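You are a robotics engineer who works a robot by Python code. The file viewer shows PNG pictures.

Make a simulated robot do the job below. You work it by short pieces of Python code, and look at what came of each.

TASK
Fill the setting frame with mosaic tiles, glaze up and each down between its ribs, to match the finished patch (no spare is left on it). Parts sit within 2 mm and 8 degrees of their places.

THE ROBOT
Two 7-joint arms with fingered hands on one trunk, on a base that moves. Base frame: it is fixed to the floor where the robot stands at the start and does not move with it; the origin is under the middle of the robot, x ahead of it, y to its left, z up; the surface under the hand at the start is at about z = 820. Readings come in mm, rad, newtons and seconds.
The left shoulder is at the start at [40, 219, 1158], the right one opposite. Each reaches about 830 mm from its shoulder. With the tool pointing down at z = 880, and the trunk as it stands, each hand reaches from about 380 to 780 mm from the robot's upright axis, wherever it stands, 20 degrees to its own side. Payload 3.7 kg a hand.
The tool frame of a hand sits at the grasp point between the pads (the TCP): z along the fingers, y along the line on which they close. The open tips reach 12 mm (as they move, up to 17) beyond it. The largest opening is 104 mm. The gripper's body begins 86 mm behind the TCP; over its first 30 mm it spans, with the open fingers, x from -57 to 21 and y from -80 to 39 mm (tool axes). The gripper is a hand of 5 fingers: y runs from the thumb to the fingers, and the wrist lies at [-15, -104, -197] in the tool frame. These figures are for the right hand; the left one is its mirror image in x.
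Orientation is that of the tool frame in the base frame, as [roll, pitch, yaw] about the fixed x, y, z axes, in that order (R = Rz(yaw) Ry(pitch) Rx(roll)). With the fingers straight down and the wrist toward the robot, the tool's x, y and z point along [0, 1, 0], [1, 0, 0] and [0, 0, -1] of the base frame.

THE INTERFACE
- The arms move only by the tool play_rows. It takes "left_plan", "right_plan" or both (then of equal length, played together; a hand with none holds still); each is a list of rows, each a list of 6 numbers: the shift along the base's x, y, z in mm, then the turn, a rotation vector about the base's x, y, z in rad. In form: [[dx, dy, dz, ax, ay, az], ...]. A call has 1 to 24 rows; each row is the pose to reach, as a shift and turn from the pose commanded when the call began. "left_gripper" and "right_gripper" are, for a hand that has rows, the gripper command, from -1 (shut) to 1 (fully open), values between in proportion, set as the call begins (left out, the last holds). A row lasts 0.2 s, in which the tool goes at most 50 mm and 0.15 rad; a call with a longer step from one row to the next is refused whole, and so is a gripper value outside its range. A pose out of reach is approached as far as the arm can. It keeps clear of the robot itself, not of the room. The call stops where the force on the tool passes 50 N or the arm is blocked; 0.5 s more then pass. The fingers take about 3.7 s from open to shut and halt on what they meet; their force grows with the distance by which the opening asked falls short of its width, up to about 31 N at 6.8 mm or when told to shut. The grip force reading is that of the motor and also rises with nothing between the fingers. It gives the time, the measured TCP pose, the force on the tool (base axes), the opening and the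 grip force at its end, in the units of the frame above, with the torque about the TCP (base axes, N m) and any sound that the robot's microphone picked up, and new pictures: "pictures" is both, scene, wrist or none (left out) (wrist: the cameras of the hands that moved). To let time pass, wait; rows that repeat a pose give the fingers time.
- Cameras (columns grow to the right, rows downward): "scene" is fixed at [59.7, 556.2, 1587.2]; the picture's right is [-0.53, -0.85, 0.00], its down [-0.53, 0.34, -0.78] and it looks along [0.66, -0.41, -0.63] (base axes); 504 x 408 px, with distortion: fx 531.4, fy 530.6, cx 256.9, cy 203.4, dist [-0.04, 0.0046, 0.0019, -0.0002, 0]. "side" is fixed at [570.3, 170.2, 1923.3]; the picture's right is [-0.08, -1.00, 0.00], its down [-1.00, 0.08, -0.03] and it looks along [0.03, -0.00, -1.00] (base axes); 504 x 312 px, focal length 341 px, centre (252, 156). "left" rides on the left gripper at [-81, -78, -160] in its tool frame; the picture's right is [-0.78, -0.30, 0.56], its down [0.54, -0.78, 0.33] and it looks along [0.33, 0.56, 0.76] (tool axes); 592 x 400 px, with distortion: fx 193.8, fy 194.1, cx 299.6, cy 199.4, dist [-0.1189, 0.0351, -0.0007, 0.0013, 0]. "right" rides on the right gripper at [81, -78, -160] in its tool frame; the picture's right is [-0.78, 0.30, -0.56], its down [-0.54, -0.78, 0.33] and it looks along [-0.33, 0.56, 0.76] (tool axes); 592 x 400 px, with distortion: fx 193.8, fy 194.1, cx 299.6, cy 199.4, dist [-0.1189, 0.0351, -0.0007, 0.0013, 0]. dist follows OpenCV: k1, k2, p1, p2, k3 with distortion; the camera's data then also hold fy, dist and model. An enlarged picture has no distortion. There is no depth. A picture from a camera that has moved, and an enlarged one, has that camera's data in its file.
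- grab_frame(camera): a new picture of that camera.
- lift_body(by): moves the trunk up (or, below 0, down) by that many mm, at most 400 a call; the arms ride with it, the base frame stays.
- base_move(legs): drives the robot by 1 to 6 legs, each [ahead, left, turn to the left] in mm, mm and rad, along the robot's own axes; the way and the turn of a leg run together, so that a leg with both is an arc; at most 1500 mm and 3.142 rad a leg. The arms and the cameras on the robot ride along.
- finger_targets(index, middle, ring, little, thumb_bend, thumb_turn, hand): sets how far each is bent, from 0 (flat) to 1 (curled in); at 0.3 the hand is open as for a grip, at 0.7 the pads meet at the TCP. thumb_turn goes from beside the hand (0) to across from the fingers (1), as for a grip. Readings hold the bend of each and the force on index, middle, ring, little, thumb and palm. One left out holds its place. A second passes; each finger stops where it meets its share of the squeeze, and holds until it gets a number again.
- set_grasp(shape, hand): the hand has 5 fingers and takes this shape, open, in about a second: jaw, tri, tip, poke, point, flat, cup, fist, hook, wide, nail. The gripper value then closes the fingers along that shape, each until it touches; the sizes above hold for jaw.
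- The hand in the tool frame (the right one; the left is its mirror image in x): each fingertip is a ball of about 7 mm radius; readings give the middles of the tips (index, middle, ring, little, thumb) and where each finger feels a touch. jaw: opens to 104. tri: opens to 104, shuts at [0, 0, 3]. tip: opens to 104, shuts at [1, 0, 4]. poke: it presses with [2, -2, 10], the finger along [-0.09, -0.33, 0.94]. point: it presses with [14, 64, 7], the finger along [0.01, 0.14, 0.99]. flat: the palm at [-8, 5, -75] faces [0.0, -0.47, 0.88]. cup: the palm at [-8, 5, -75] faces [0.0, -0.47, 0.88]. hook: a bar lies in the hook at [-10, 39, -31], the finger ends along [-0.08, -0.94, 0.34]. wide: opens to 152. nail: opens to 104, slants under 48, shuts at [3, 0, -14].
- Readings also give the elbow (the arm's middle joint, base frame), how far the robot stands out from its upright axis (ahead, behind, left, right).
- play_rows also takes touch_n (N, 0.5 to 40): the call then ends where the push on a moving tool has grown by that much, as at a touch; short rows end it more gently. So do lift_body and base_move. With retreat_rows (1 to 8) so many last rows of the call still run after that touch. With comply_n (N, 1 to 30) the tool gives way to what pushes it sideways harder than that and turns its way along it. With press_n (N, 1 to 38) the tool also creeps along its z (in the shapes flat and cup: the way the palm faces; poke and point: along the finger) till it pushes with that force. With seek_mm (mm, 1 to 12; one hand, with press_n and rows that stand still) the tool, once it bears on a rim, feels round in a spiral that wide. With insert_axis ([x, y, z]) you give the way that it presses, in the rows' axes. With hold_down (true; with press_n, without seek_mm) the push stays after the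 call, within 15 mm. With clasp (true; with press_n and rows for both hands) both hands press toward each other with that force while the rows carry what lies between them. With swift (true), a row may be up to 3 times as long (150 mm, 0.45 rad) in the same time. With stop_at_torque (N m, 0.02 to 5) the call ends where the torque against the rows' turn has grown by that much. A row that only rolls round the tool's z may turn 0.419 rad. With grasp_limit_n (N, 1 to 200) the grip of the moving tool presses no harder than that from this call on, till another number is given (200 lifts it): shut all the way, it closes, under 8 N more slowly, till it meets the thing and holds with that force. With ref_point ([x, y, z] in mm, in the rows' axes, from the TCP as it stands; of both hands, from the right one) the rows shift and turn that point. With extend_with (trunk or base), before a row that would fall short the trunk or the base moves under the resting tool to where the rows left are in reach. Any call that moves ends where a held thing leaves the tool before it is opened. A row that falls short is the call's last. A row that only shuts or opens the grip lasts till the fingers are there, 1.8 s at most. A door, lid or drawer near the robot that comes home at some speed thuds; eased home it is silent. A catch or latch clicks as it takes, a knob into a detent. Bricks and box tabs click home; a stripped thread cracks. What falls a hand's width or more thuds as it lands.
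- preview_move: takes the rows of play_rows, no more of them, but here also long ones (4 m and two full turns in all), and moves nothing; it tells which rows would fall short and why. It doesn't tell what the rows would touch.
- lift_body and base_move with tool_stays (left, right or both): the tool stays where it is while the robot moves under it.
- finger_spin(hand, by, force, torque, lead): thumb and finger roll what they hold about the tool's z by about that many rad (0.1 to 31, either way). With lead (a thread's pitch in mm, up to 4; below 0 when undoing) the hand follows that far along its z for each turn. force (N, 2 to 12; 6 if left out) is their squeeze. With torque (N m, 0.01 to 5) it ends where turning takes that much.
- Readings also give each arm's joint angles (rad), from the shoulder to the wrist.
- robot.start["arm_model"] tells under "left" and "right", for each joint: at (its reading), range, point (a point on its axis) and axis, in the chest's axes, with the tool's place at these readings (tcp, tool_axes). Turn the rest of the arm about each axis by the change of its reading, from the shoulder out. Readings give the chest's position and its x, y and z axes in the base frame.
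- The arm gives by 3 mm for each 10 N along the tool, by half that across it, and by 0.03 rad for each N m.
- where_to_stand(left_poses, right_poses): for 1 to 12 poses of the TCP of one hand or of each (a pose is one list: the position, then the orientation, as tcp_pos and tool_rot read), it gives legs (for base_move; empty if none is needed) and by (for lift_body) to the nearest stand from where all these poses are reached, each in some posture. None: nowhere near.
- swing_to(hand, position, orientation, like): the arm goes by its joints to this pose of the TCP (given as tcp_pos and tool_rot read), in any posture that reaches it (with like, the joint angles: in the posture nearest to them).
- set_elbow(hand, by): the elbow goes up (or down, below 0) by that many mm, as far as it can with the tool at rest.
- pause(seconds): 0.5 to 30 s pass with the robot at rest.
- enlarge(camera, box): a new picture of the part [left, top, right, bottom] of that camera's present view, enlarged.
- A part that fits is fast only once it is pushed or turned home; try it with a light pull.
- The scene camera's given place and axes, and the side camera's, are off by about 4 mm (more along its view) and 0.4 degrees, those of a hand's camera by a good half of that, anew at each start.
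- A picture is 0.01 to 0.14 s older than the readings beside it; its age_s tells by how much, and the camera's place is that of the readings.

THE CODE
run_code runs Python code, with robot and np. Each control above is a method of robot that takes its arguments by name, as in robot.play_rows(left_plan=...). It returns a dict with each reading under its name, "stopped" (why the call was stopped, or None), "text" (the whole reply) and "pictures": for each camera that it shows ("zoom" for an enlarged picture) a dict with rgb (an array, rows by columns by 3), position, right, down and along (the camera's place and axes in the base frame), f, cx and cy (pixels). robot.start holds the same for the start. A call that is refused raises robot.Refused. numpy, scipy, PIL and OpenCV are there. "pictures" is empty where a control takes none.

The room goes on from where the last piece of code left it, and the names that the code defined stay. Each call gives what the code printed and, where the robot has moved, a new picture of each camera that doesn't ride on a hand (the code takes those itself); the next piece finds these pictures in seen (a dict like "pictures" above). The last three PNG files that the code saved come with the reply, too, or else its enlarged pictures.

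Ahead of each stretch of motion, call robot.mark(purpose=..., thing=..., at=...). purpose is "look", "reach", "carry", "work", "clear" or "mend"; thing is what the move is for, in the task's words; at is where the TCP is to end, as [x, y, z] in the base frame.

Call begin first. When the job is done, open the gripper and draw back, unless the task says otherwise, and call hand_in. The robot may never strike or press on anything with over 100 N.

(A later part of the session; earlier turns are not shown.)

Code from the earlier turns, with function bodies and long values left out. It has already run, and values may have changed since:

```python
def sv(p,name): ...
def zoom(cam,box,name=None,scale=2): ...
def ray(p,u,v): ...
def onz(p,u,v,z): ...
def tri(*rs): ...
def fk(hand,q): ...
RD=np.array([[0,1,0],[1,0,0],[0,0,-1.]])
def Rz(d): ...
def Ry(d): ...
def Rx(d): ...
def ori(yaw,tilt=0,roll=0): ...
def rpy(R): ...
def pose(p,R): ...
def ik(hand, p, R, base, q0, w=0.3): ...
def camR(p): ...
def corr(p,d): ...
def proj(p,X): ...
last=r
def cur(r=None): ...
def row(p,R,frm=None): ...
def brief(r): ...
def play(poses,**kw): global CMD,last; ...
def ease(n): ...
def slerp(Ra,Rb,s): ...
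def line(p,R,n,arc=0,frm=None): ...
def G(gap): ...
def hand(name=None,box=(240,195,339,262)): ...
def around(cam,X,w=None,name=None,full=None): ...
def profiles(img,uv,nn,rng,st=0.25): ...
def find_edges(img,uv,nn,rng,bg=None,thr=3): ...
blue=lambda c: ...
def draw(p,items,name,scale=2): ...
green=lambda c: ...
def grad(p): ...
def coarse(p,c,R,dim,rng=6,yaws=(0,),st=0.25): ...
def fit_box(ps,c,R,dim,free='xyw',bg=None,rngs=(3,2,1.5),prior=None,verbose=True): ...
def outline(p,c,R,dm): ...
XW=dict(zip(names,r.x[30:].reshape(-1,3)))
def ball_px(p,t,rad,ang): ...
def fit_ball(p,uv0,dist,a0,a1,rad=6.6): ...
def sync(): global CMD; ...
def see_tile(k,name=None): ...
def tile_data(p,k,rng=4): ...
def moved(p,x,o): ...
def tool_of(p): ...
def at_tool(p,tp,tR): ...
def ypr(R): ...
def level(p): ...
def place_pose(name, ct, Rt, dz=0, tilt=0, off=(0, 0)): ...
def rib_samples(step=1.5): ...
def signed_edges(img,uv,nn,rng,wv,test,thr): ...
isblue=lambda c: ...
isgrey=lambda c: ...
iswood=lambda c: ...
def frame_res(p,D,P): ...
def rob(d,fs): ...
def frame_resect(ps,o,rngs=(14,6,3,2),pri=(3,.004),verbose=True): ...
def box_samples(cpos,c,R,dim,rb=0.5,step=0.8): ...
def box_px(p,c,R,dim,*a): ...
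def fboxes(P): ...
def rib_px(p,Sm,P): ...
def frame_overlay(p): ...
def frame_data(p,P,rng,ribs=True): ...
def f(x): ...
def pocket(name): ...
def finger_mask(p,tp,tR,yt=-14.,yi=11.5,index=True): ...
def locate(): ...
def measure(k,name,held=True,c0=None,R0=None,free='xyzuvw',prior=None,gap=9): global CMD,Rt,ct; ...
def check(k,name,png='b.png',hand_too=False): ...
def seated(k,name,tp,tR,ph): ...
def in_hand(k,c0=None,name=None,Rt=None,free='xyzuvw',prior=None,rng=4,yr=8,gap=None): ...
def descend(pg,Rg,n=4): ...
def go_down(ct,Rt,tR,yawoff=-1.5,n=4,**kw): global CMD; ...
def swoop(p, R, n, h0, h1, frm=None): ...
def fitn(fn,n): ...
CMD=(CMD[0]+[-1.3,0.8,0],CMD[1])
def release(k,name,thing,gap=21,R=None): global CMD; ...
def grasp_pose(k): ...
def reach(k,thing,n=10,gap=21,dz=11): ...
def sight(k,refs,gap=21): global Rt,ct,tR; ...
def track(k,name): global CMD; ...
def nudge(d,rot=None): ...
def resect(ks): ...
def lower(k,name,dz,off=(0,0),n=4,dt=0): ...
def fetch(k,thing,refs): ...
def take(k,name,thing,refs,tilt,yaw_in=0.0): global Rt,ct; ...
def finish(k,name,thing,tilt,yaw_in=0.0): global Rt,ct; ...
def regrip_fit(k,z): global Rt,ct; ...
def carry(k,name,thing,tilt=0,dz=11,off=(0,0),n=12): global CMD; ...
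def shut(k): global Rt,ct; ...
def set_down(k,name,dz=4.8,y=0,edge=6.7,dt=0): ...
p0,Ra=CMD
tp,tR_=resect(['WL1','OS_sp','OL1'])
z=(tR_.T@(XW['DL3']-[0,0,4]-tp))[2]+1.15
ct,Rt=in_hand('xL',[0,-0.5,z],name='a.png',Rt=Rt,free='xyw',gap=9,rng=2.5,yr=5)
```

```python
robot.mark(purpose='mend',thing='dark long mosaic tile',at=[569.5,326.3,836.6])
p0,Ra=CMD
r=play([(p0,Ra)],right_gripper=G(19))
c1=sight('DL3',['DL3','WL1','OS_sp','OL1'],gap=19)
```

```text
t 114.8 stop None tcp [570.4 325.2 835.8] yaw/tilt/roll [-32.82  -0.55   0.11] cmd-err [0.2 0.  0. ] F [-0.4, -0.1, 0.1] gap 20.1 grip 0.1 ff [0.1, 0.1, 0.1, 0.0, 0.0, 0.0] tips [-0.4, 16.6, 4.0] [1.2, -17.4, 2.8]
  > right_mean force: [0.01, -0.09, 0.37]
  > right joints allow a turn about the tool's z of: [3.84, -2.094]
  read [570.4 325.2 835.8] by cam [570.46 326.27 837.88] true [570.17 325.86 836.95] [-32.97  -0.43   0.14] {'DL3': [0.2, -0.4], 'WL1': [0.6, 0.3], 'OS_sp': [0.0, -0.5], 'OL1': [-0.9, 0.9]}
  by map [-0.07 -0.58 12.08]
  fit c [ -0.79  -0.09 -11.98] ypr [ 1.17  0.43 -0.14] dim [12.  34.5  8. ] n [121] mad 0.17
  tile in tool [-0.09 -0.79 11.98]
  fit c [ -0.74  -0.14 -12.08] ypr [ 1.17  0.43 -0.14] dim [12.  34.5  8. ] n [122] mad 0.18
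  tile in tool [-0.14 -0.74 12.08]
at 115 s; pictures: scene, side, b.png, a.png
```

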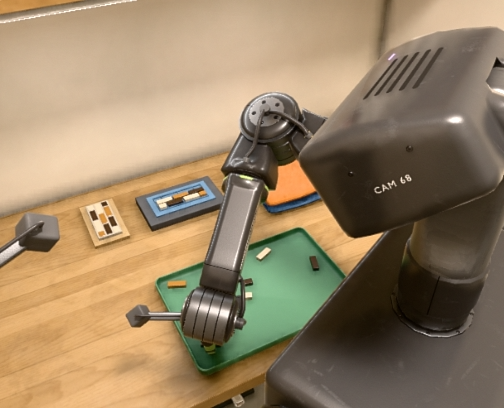

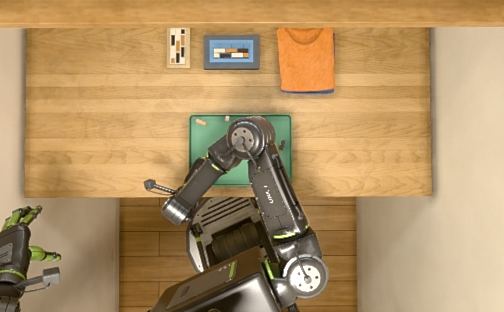

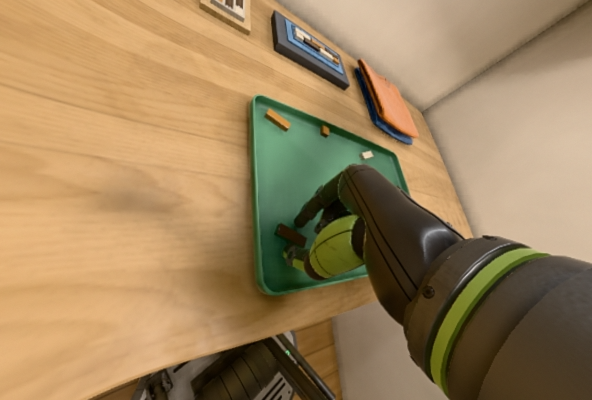

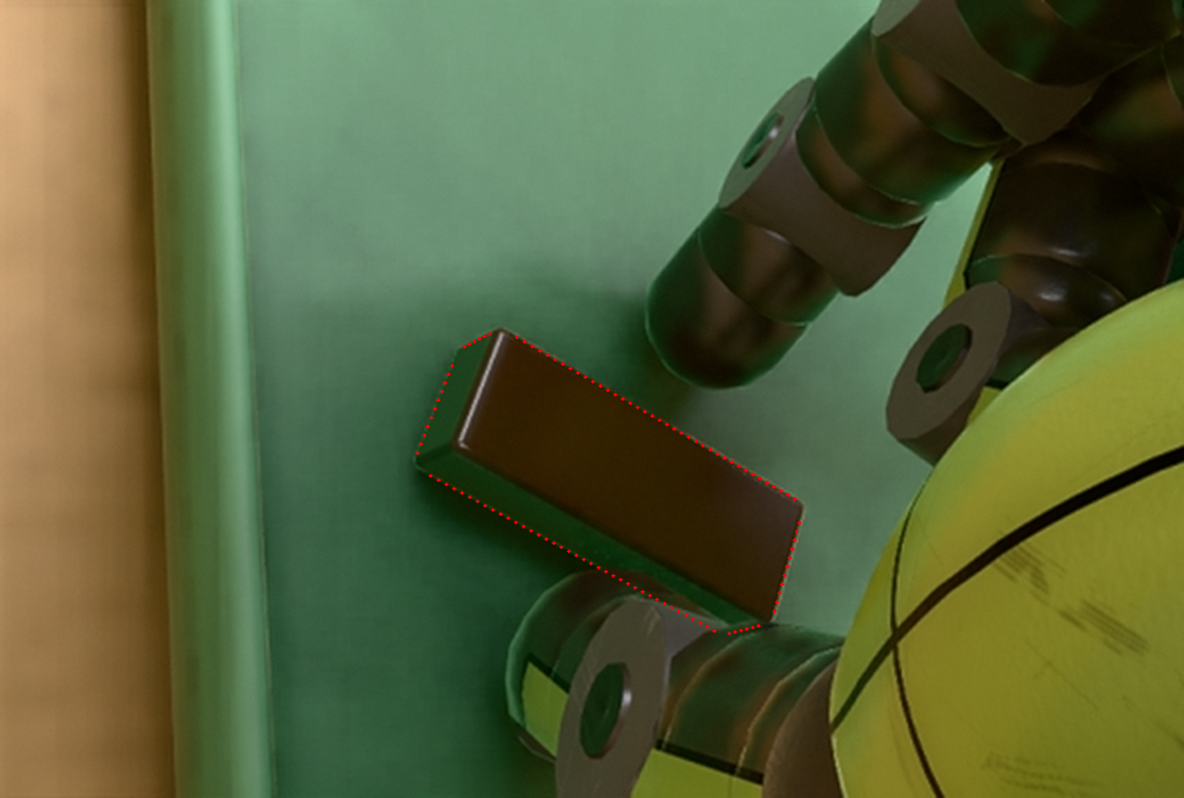

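```python
ct=ct+np.array([-.47,.46,1])*(-0.3)
def grip_height():
    t=[l for l in last['text'].split('\n') if l.startswith('right_touch')][0]
    v=eval(t.split(':')[1].replace(' -,',' None,').replace('[-,','[None,').replace(' -]',' None]'))
    return (v[0][2]+v[4][2]-last['right_fingertips'][0][2]-last['right_fingertips'][4][2])/2
ok=shut('DL3'); gh=grip_height(); print(ok,gh)
if ok and gh<2.4:
    Rt=RD.T@Rz(1.0); carry('DL3','a3','dark long mosaic tile',tilt=15,dz=13,off=(1.8,0))
```

```text
t 116.5 stop None tcp [570.3 325.3 836.1] yaw/tilt/roll [-32.82  -0.55   0.11] cmd-err [0.1 0.1 0.3] F [0.4, -0.5, 0.7] gap 7.4 grip 2.9 ff [3.0, 0.1, 0.0, 0.0, 3.3, 0.1] tips [0.2, 9.2, 4.2] [0.4, -13.3, 3.0]
  > right_mean force: [-0.01, -0.16, 0.6]
  > right_touch: [[1.1, 5.2, 4.7], -, -, -, [0.7, -7.3, 4.8]]
  > right joints allow a turn about the tool's z of: [3.84, -2.094]
  fit c [ -0.89   0.44 -11.78] ypr [ 2.69  0.43 -0.13] dim [12.  34.5  8. ] n [91] mad 0.17
  tile in tool [ 0.44 -0.89 11.78]
True 1.15
t 120.4 stop None tcp [959.7 181.9 866.5] yaw/tilt/roll [-5.49 15.05 -0.24] cmd-err [ 1.42 -0.01 -1.24] F [-0.3, -0.3, -0.2] gap 4.9 grip 3.5 ff [3.0, 0.0, 0.0, 0.0, 2.6, 0.0] tips [0.9, 10.9, 4.9] [-0.1, -11.8, 2.7]
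  > right_touch: [[0.7, 6.0, 4.3], -, -, -, [0.1, -6.0, 6.5]]
  > right joints allow a turn about the tool's z of: [0.349, -0.349]
  z expected 11.97754188639823
  fit c [  0.41   0.14 -13.52] ypr [ 1.03 -1.31 -0.1 ] dim [12.  34.5  8. ] n [91] mad 0.2
  tile in tool [ 0.14  0.41 13.52]
  fit c [ -0.31   0.66 -11.98] ypr [ 0.7  -1.49 -0.18] dim [12.  34.5  8. ] n [89] mad 0.27
  tile in tool [ 0.66 -0.31 11.98]
  frame resect [-1.79  0.37 -0.19] [ 0.09 -0.01  0.11] [[136, 72, 105], [35, 15, 34]] mad 0.18
  tool [959.15 182.86 866.94] [-5.53 15.14 -0.11] | tile vs pocket [ 3.09  1.26 11.87] ypr [-0.4  13.65 -0.1 ]
  bottom corners [[8.1, 18.5, 10.5], [7.9, -16.0, 10.6], [-3.6, 18.6, 13.4], [-3.8, -15.9, 13.4]]
at 120 s; pictures: scene, side, c.png, a.png, b.png
```

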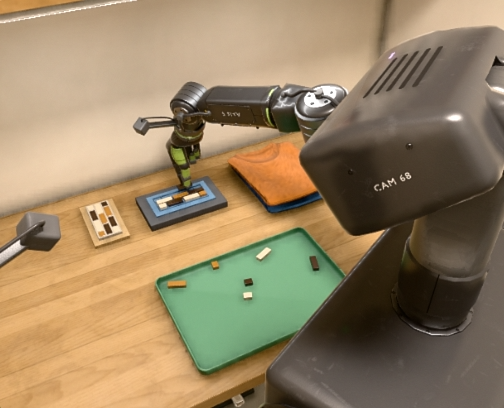

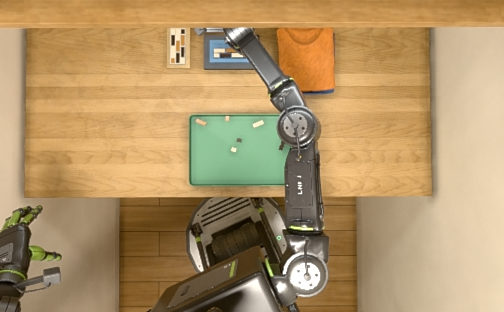

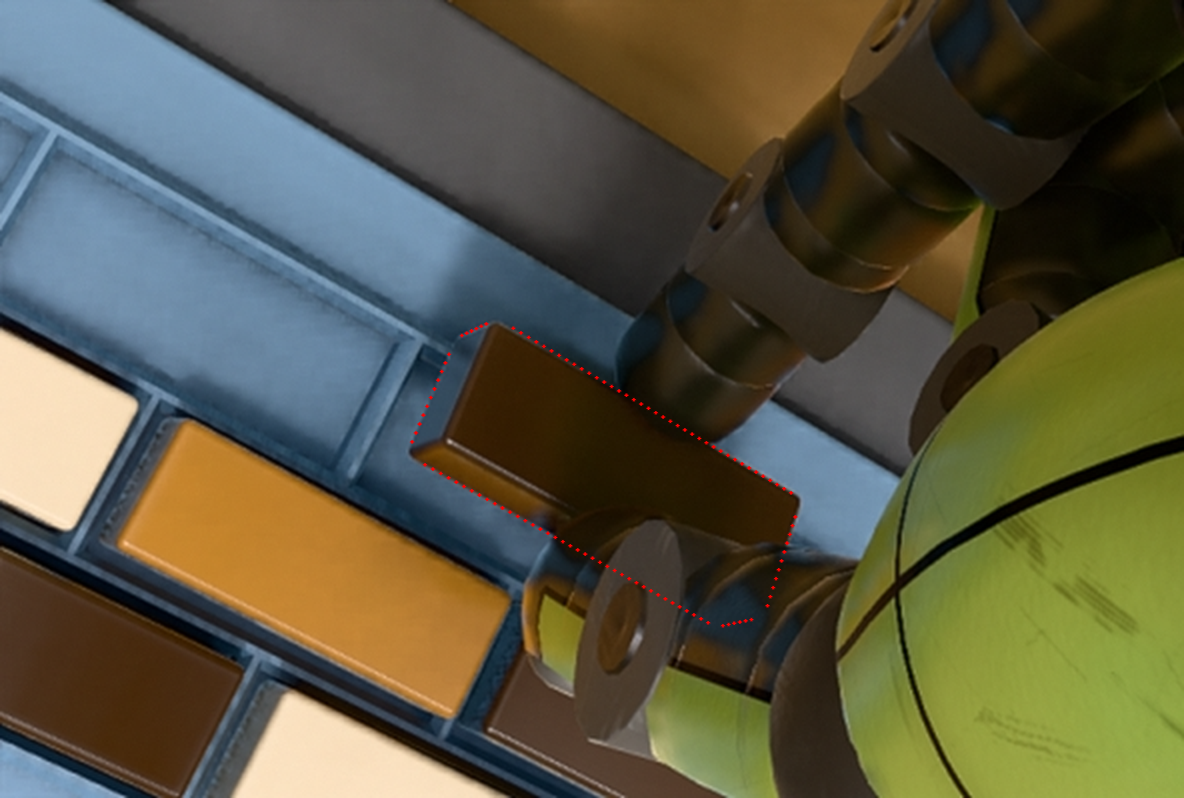

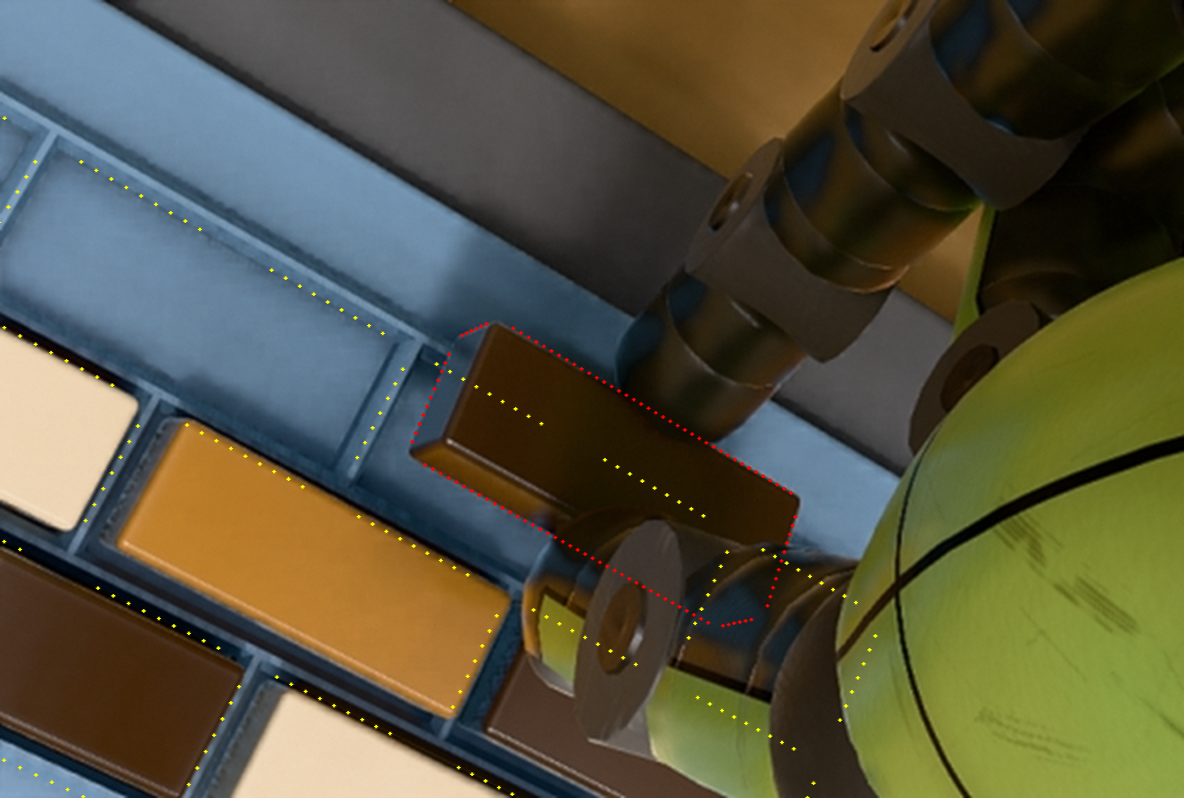

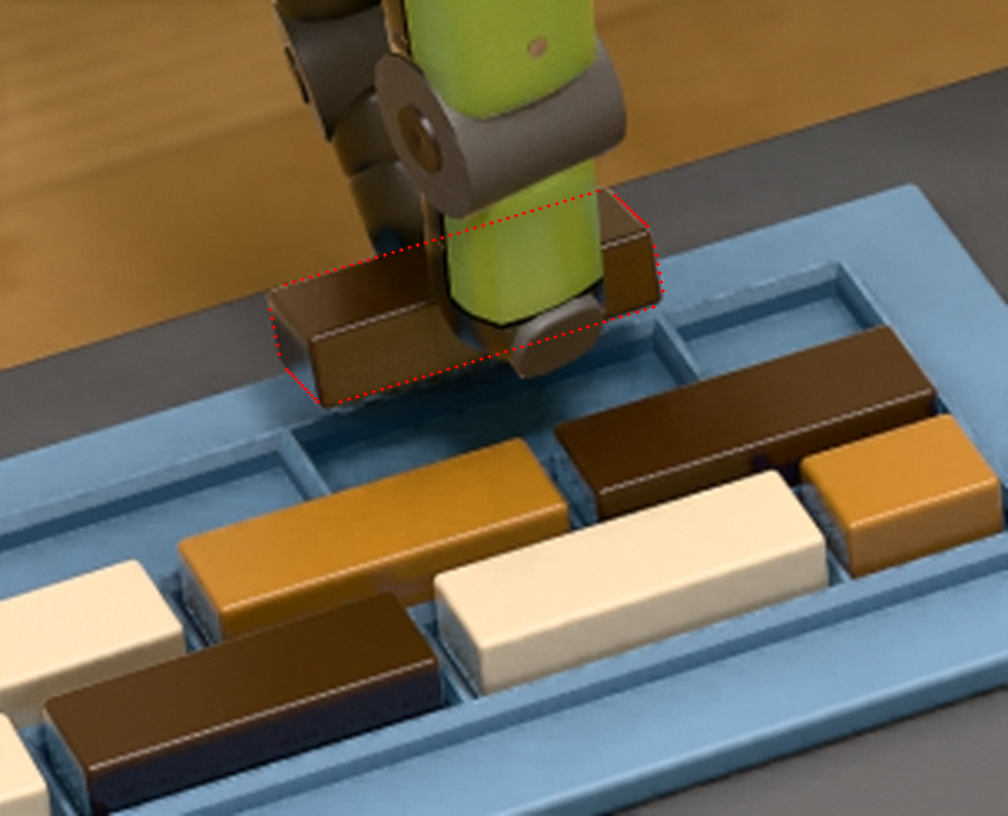

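```python
d=set_down('xL','a3',dz=4.4); print(d)
if abs(d[1])<0.65 and abs(d[0])<0.55 and d[2]<5.5:
    release('DL3','a3','dark long mosaic tile',gap=18,R=ori(-10,8))
```

```text
aim x 1.8132410034922684
  move [-1.27 -1.25 -7.47]
t 122.2 stop None tcp [957.  180.5 858. ] yaw/tilt/roll [-5.19 15.05 -0.18] cmd-err [-0.79 -1.21 -1.47] F [-0.6, 1.2, -0.8] gap 4.9 grip 3.1 ff [3.0, 0.1, 0.0, 0.0, 2.7, 0.1] tips [0.9, 10.9, 4.9] [-0.1, -11.8, 2.7]
  > right_touch: [[0.5, 6.1, 4.8], -, -, -, [-0.1, -5.9, 6.2]]
  > right joints allow a turn about the tool's z of: [0.349, -0.349]
  frame resect [-1.65  0.17 -0.37] [ 0.14 -0.04  0.06] [[132, 68, 108], [28, 11, 42]] mad 0.2
  tool [957.22 181.69 858.66] [-5.05 15.12 -0.12] | tile vs pocket [ 1.25 -0.08  3.58] ypr [ 0.08 13.63 -0.11]
  bottom corners [[6.1, 17.2, 2.2], [6.2, -17.3, 2.3], [-5.6, 17.2, 5.1], [-5.5, -17.3, 5.1]]
[-0.57 -0.08  3.58]
at 122 s; pictures: scene, side, a.png, b.png
```

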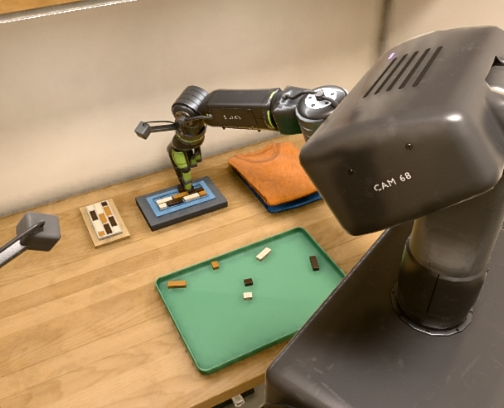

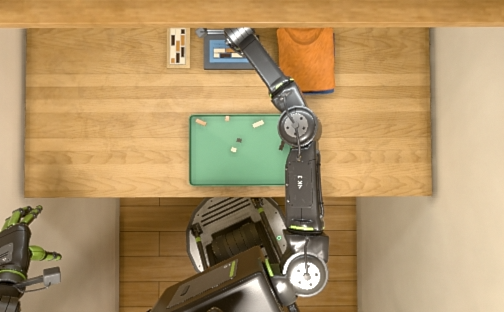

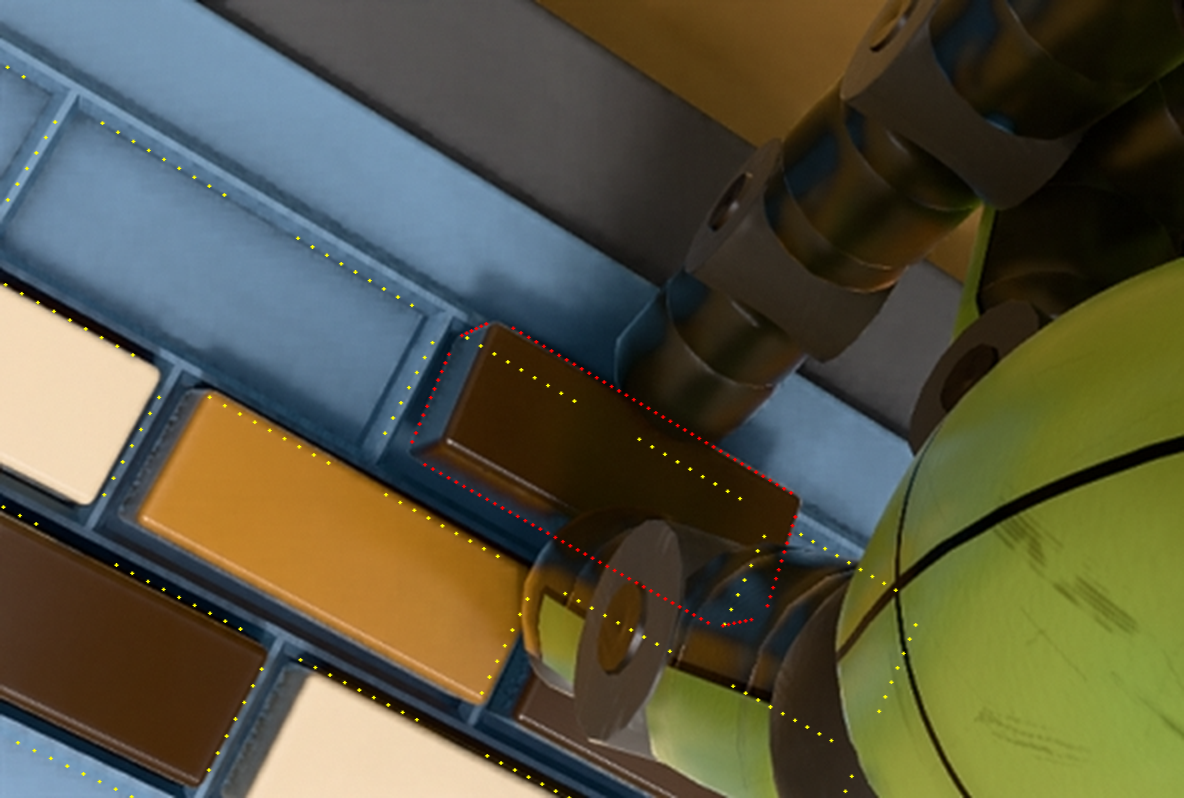

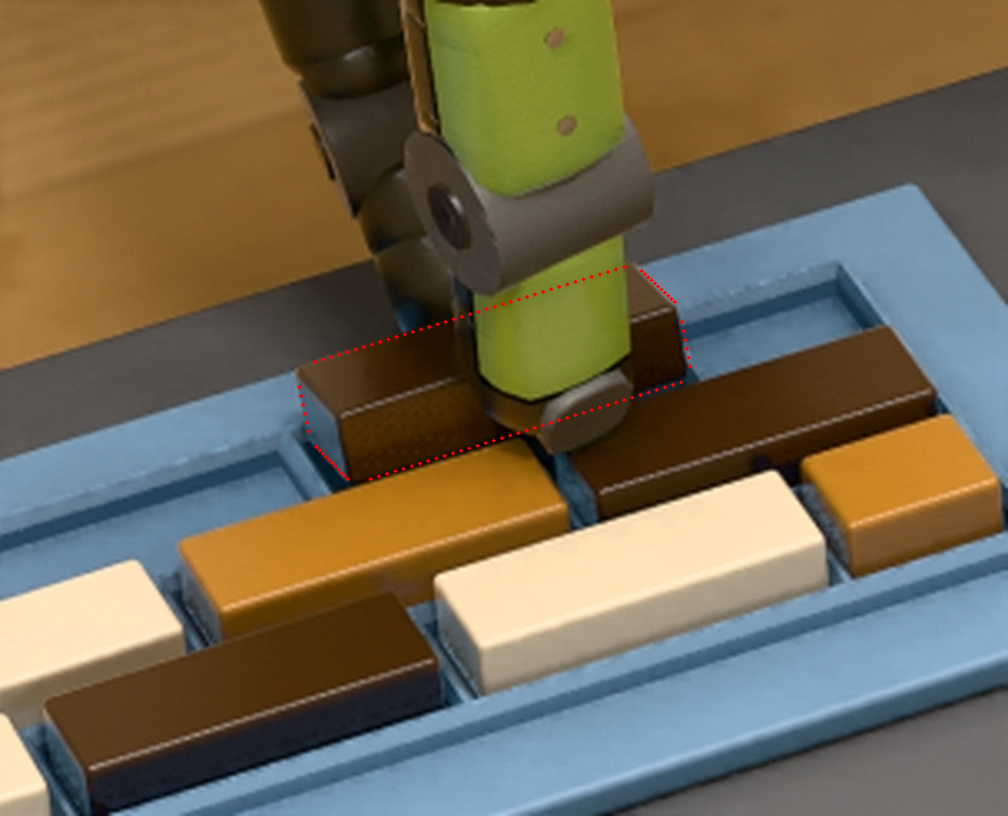

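```python
release('DL3','a3','dark long mosaic tile',gap=18,R=ori(-10,8))
```

```text
t 124.3 stop None tcp [958.1 180.4 881.7] yaw/tilt/roll [-8.76  9.43 -0.06] cmd-err [ 0.88 -1.29  3.04] F [-0.5, -0.2, 0.3] gap 15.3 grip 0.0 ff [0.0, 0.1, 0.1, 0.1, 0.1, 0.0] tips [0.0, 16.5, 4.6] [0.0, -17.7, 2.2]
  > right joints allow a turn about the tool's z of: [0.698, -0.524]
  frame resect [-1.72  1.17 -0.  ] [ 0.09 -0.15 -0.  ] [[156, 66, 117], [55, 22, 39]] mad 0.2
  lift err [-1.07 -1.18  2.81]
  seated? a3 [ 0.52  0.03 -0.77] ypr [0.03 3.17 0.03]
at 124 s; pictures: scene, side, c.png, a.png
```

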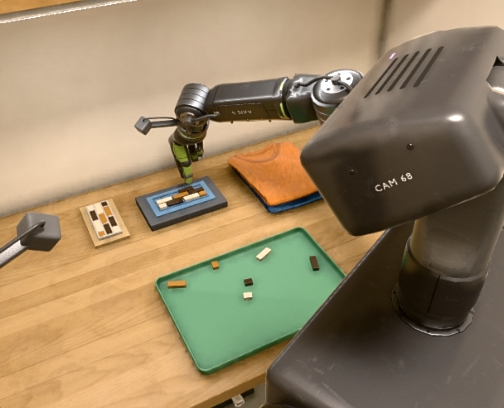

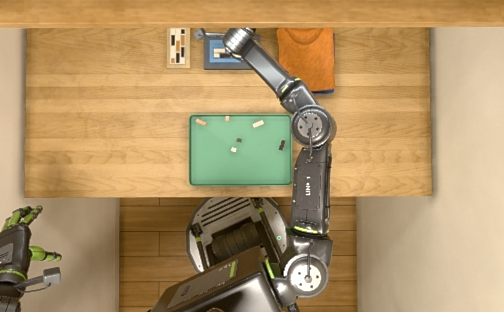

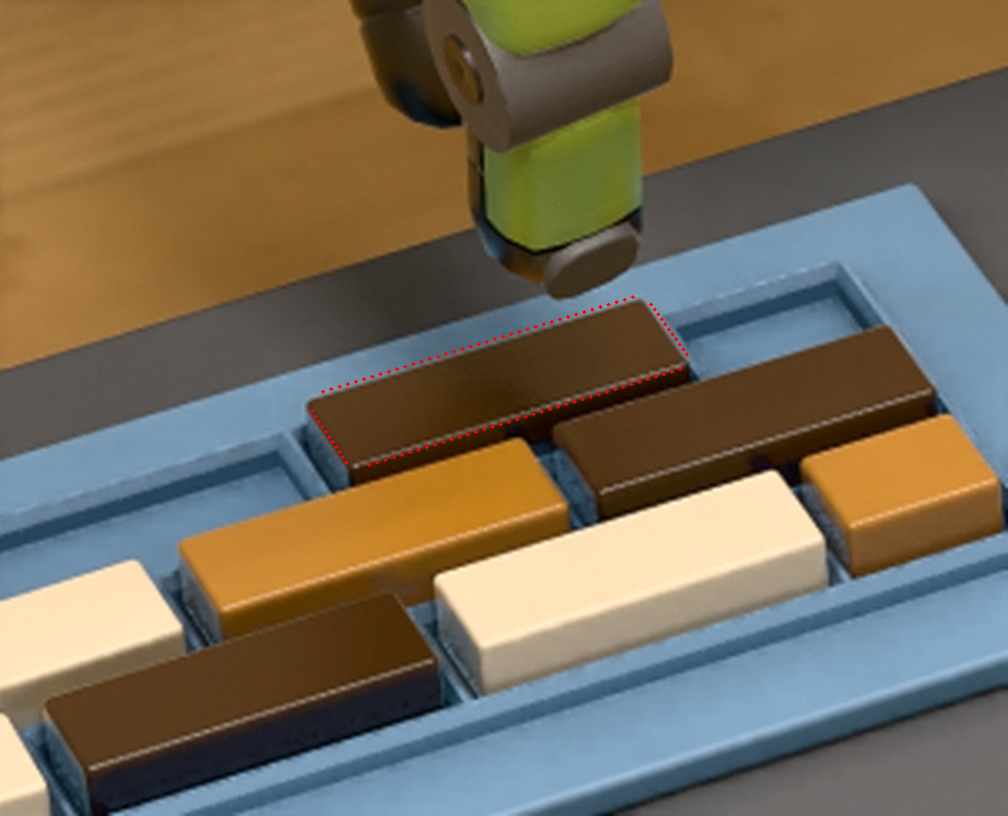

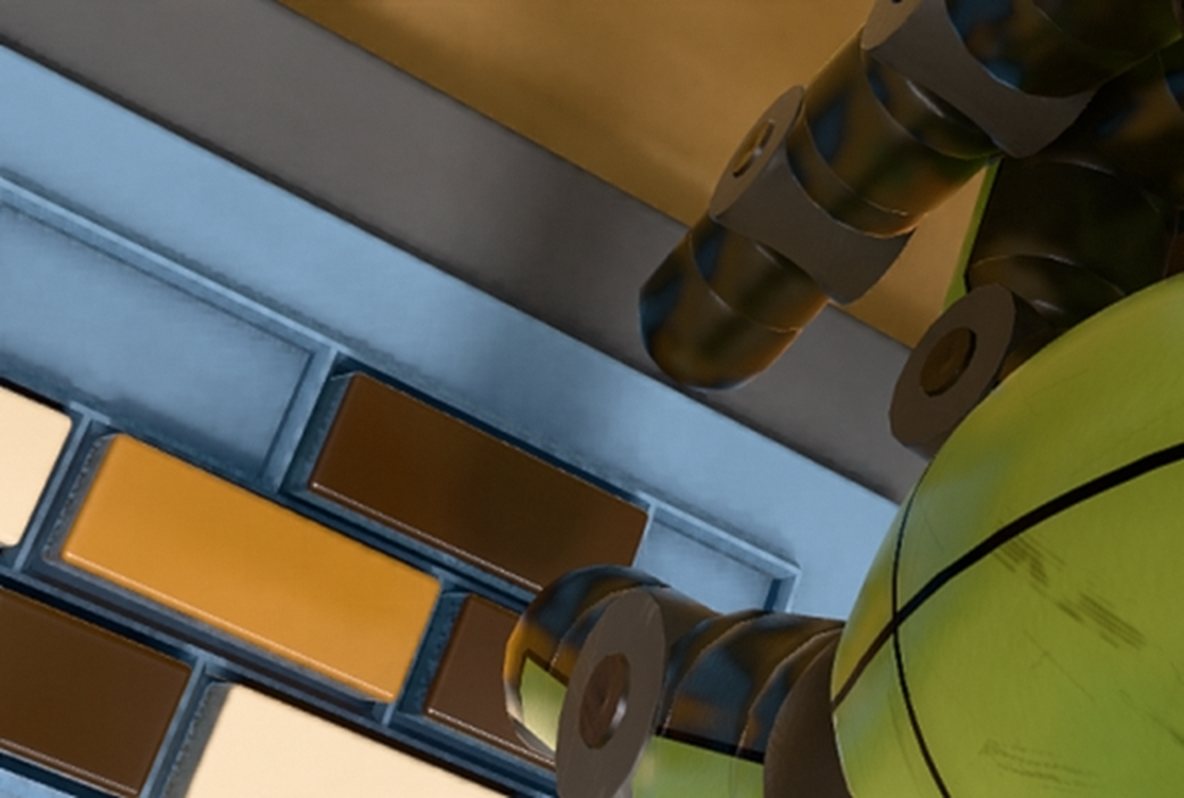

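```python
PIN=np.array([-0.3,0.0,11.7])
REFS=['WS2','WL1','DS','OS_sp','OL1','DL1']
def fetch(k,thing,refs,gap=18):
    pg,Rg=grasp_pose(k)
    pv=robot.preview_move(right_plan=[row(p,R,CMD) for p,R in fitn(lambda n:swoop(pg+[0,0,12],Rg,n,2,20),10)]+[row(pg,Rg,CMD)])
    if 'every row' not in pv['text']: print(pv['text']); return
    reach(k,thing,gap=gap,dz=13); return sight(k,refs,gap=gap)
c1=fetch('WS2','white short mosaic tile',REFS)
around('right',XW['OL1']+[12,-5,0],w=70,name='c.png');
```

```text
t 127.8 stop None tcp [626.  220.5 847.1] yaw/tilt/roll [-27.2   -0.09  -0.17] cmd-err [ 1.45 -0.06 -2.53] F [0.4, 0.0, -0.2] gap 15.3 grip 0.0 ff [0.0, 0.1, 0.0, 0.0, 0.0, 0.0] tips [0.0, 16.5, 4.6] [0.0, -17.7, 2.2]
  > right joints allow a turn about the tool's z of: [4.363, -1.571]
  read [626.  220.5 847.1] by cam [627.96 220.33 846.84] true [627.04 220.74 846.15] [-27.39   0.03  -0.21] {'WS2': [0.1, 1.2], 'WL1': [-1.0, 0.6], 'DS': [-2.5, -3.5], 'OS_sp': [0.8, -0.3], 'OL1': [0.1, 0.2], 'DL1': [1.6, -0.6]}
  by map [-2.09 -1.51 21.28]
  fit c [ -1.48  -1.93 -20.97] ypr [ 1.87 -0.03  0.21] dim [12.  15.5  8. ] n [63] mad 0.05
  tile in tool [-1.93 -1.48 20.97]
  fit c [ -1.34  -2.06 -21.28] ypr [ 1.86 -0.03  0.21] dim [12.  15.5  8. ] n [64] mad 0.05
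  tile in tool [-2.06 -1.34 21.28]
at 128 s; pictures: scene, side, b.png, a.png, c.png
```

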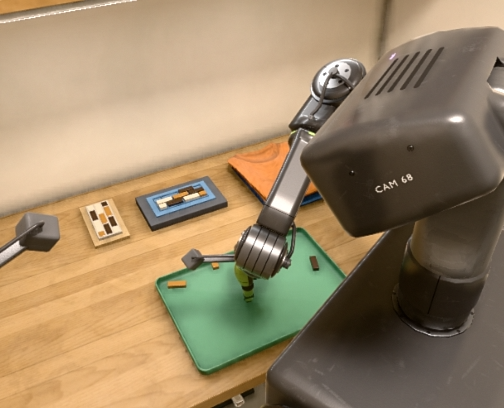

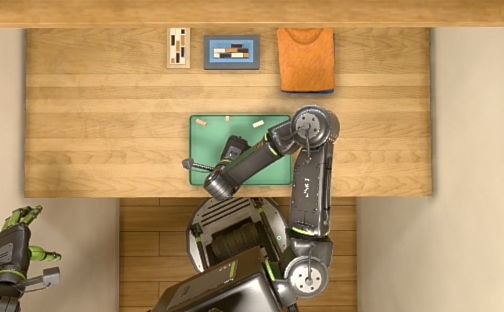

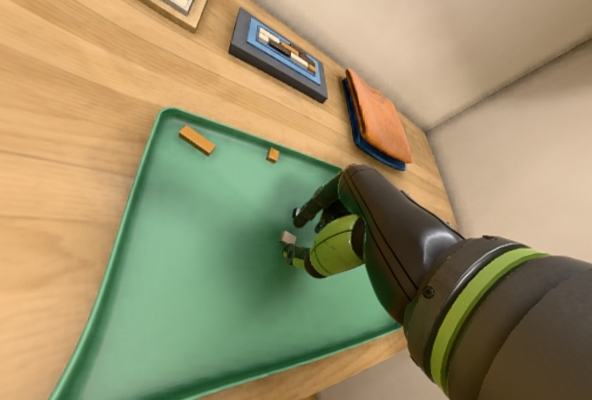

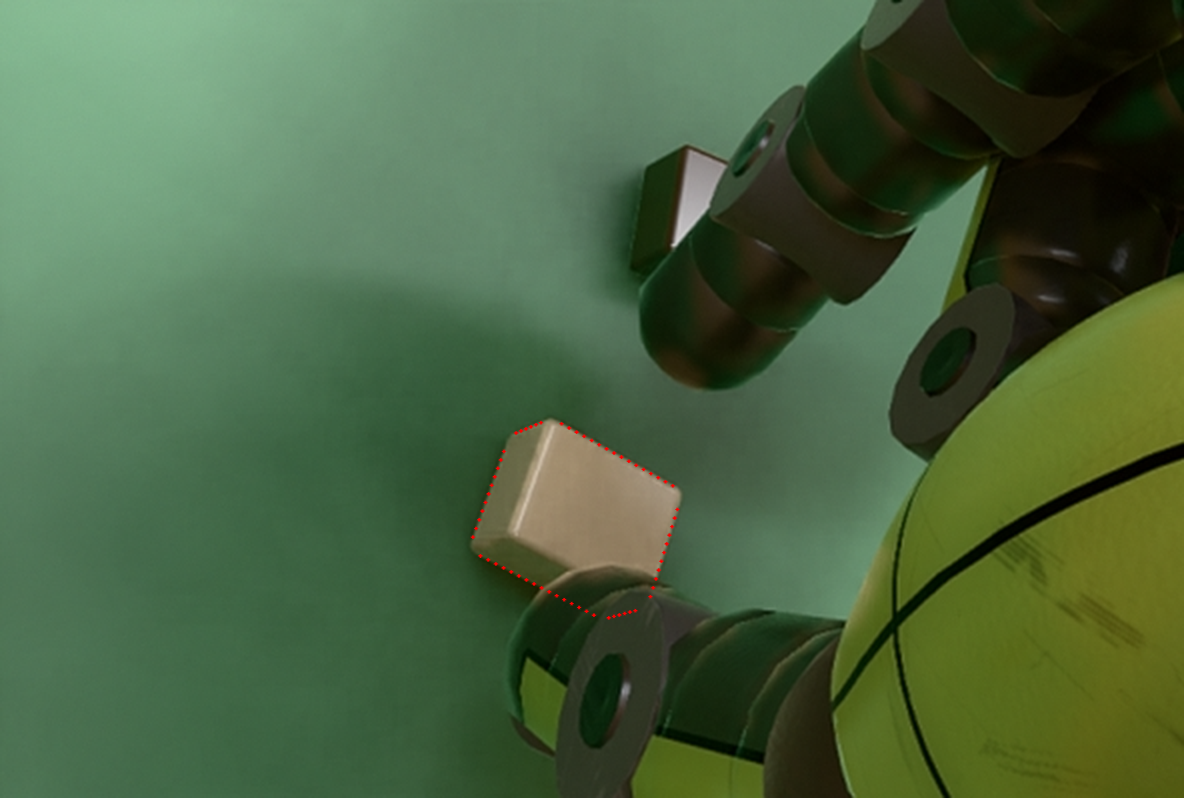

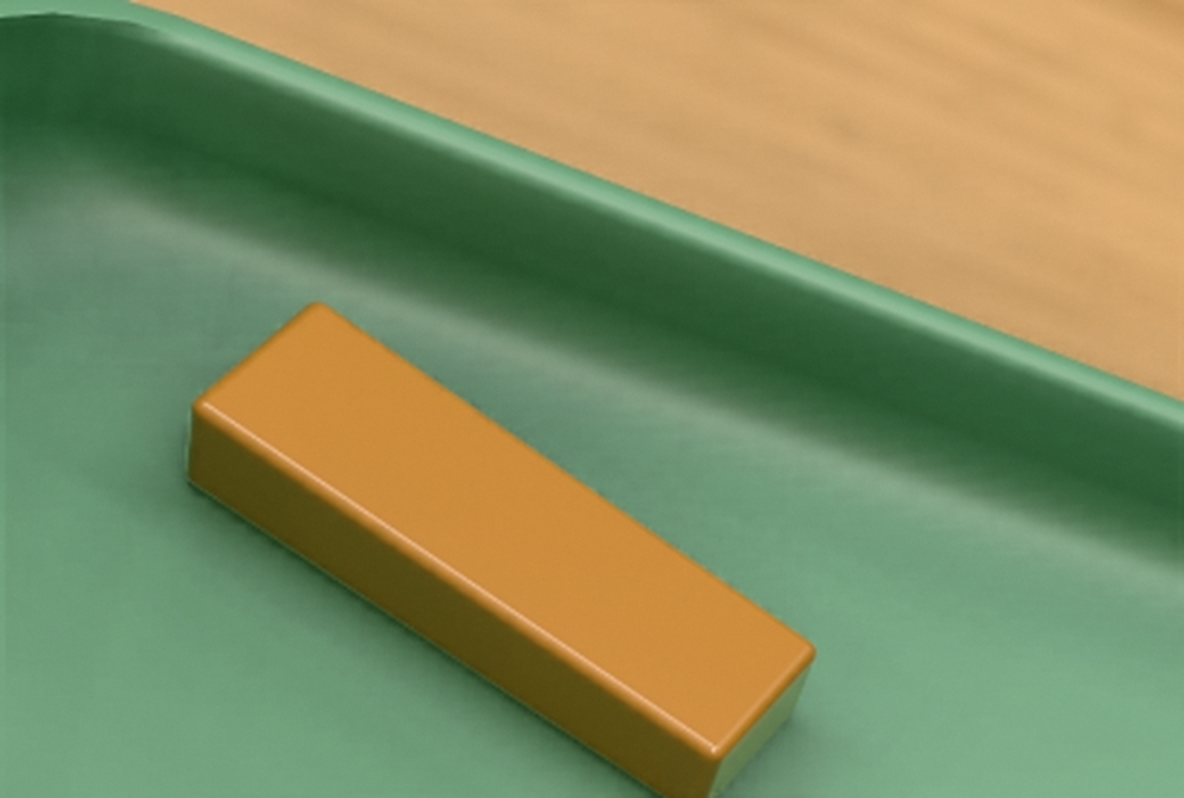

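```python
print(REFS, ct)
r=take('WS2','a4','white short mosaic tile',REFS,15,yaw_in=1.0)
print(r)
```

```text
['WS2', 'WL1', 'DS', 'OS_sp', 'OL1', 'DL1'] [-2.06 -1.34 21.28]
t 128.7 stop None tcp [623.5 220.8 838.6] yaw/tilt/roll [-26.8   -0.55   0.06] cmd-err [-0.4   1.28  1.07] F [0.2, 0.9, -0.1] gap 15.3 grip 0.0 ff [0.1, 0.1, 0.1, 0.0, 0.0, 0.0] tips [0.0, 16.5, 4.6] [0.0, -17.7, 2.2]
  > right joints allow a turn about the tool's z of: [4.363, -1.571]
  read [623.5 220.8 838.6] by cam [625.16 219.14 838.19] true [623.98 219.99 839.01] [-26.9   -0.59  -0.03] {'WS2': [-0.2, 0.2], 'WL1': [6.6, 14.1], 'DS': [-3.2, -3.8], 'OS_sp': [0.2, 0.4], 'OL1': [-0.1, 0.2], 'DL1': [3.7, -15.3]}
  by map [-0.08  0.73 14.13]
  fit c [  0.44   0.24 -13.36] ypr [1.38 0.59 0.04] dim [12.  15.5  8. ] n [82] mad 0.07
  tile in tool [ 0.24  0.44 13.36]
  fit c [  0.8   -0.1  -14.13] ypr [1.5  0.59 0.04] dim [12.  15.5  8. ] n [82] mad 0.14
  tile in tool [-0.1   0.8  14.13]
None
at 129 s; pictures: scene, side, b.png, a.png
```

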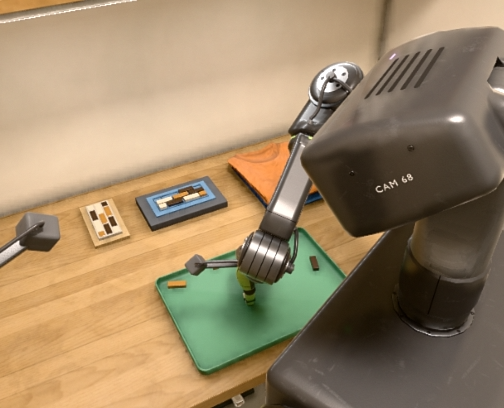

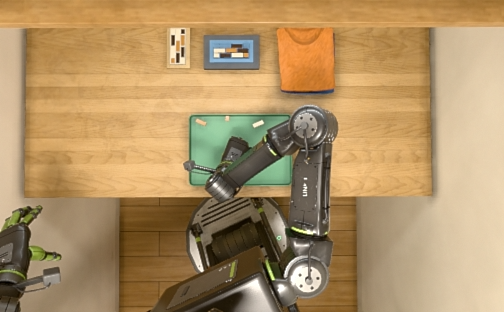

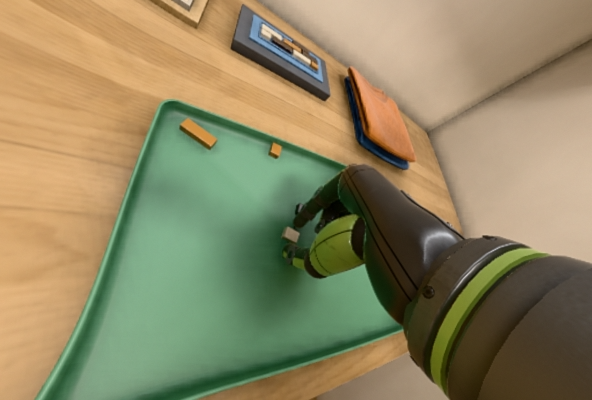

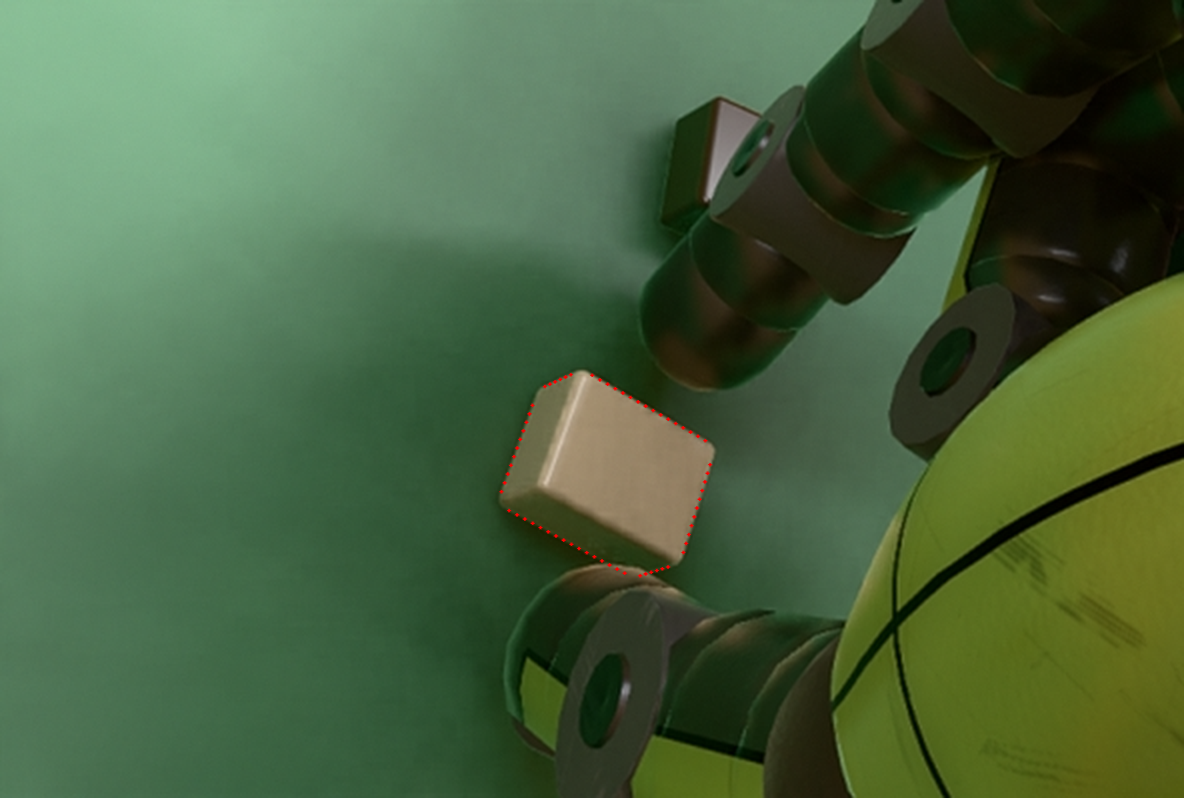

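```python
ct[2]=13.55
finish('WS2','a4','white short mosaic tile',15,1.0)
```

```text
t 130.0 stop None tcp [623.3 219.3 836.3] yaw/tilt/roll [-26.8   -0.55   0.06] cmd-err [-0.6  -0.22  1.02] F [0.7, -0.1, 1.5] gap 5.7 grip 3.4 ff [4.5, 0.1, 0.0, 0.1, 3.4, 0.0] tips [1.6, 9.9, 5.5] [0.3, -12.3, 3.0]
  > right_mean force: [0.1, -0.39, 1.81]
  > right_touch: [[-0.3, 7.0, 5.7], -, -, -, [-0.3, -6.8, 5.1]]
  > right joints allow a turn about the tool's z of: [4.363, -1.571]
  read [623.3 219.3 836.3] by cam [624.54 219.79 836.57] true [624.09 219.88 836.37] [-26.96  -0.61   0.06] {'WL1': [10.5, 0.1], 'DS': [-2.5, -1.3], 'OS_sp': [0.8, -0.3], 'OL1': [-0.2, 0.8], 'DL1': [10.7, 6.8]}
  z now 11.484511828101418
  fit c [ -1.29   0.34 -11.48] ypr [2.13 0.59 0.04] dim [12.  15.5  8. ] n [45] mad 0.07
  tile in tool [ 0.34 -1.29 11.48]
t 133.8 stop None tcp [959.7 154.2 867.3] yaw/tilt/roll [-5.71 14.99 -0.42] cmd-err [3.19 0.64 0.95] F [-0.2, 0.1, -0.1] gap 5.7 grip 3.1 ff [3.5, 0.0, 0.0, 0.0, 3.2, 0.0] tips [1.6, 9.9, 5.5] [0.3, -12.3, 3.0]
  > right_touch: [[1.2, 5.8, 4.5], -, -, -, [0.5, -6.5, 4.2]]
  > right joints allow a turn about the tool's z of: [0.524, -0.349]
  z expected 11.484511828101418
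  fit c [ -1.31   0.39 -11.48] ypr [ 2.78 -1.21  0.01] dim [12.  15.5  8. ] n [47] mad 0.11
  tile in tool [ 0.39 -1.31 11.48]
  frame resect [-1.45  1.05  0.62] [-0.11  0.07  0.13] [[127, 66, 86], [36, 17, 14]] mad 0.14
  tool [959.53 155.16 866.84] [-5.94 15.21 -0.6 ] | tile vs pocket [ 4.73  1.86 12.51] ypr [ 1.33 14.    0.17]
  bottom corners [[9.4, 9.7, 11.2], [9.8, -5.8, 11.2], [-2.2, 9.5, 14.1], [-1.9, -6.0, 14.1]]
at 134 s; pictures: scene, side, c.png, a.png, b.png
```

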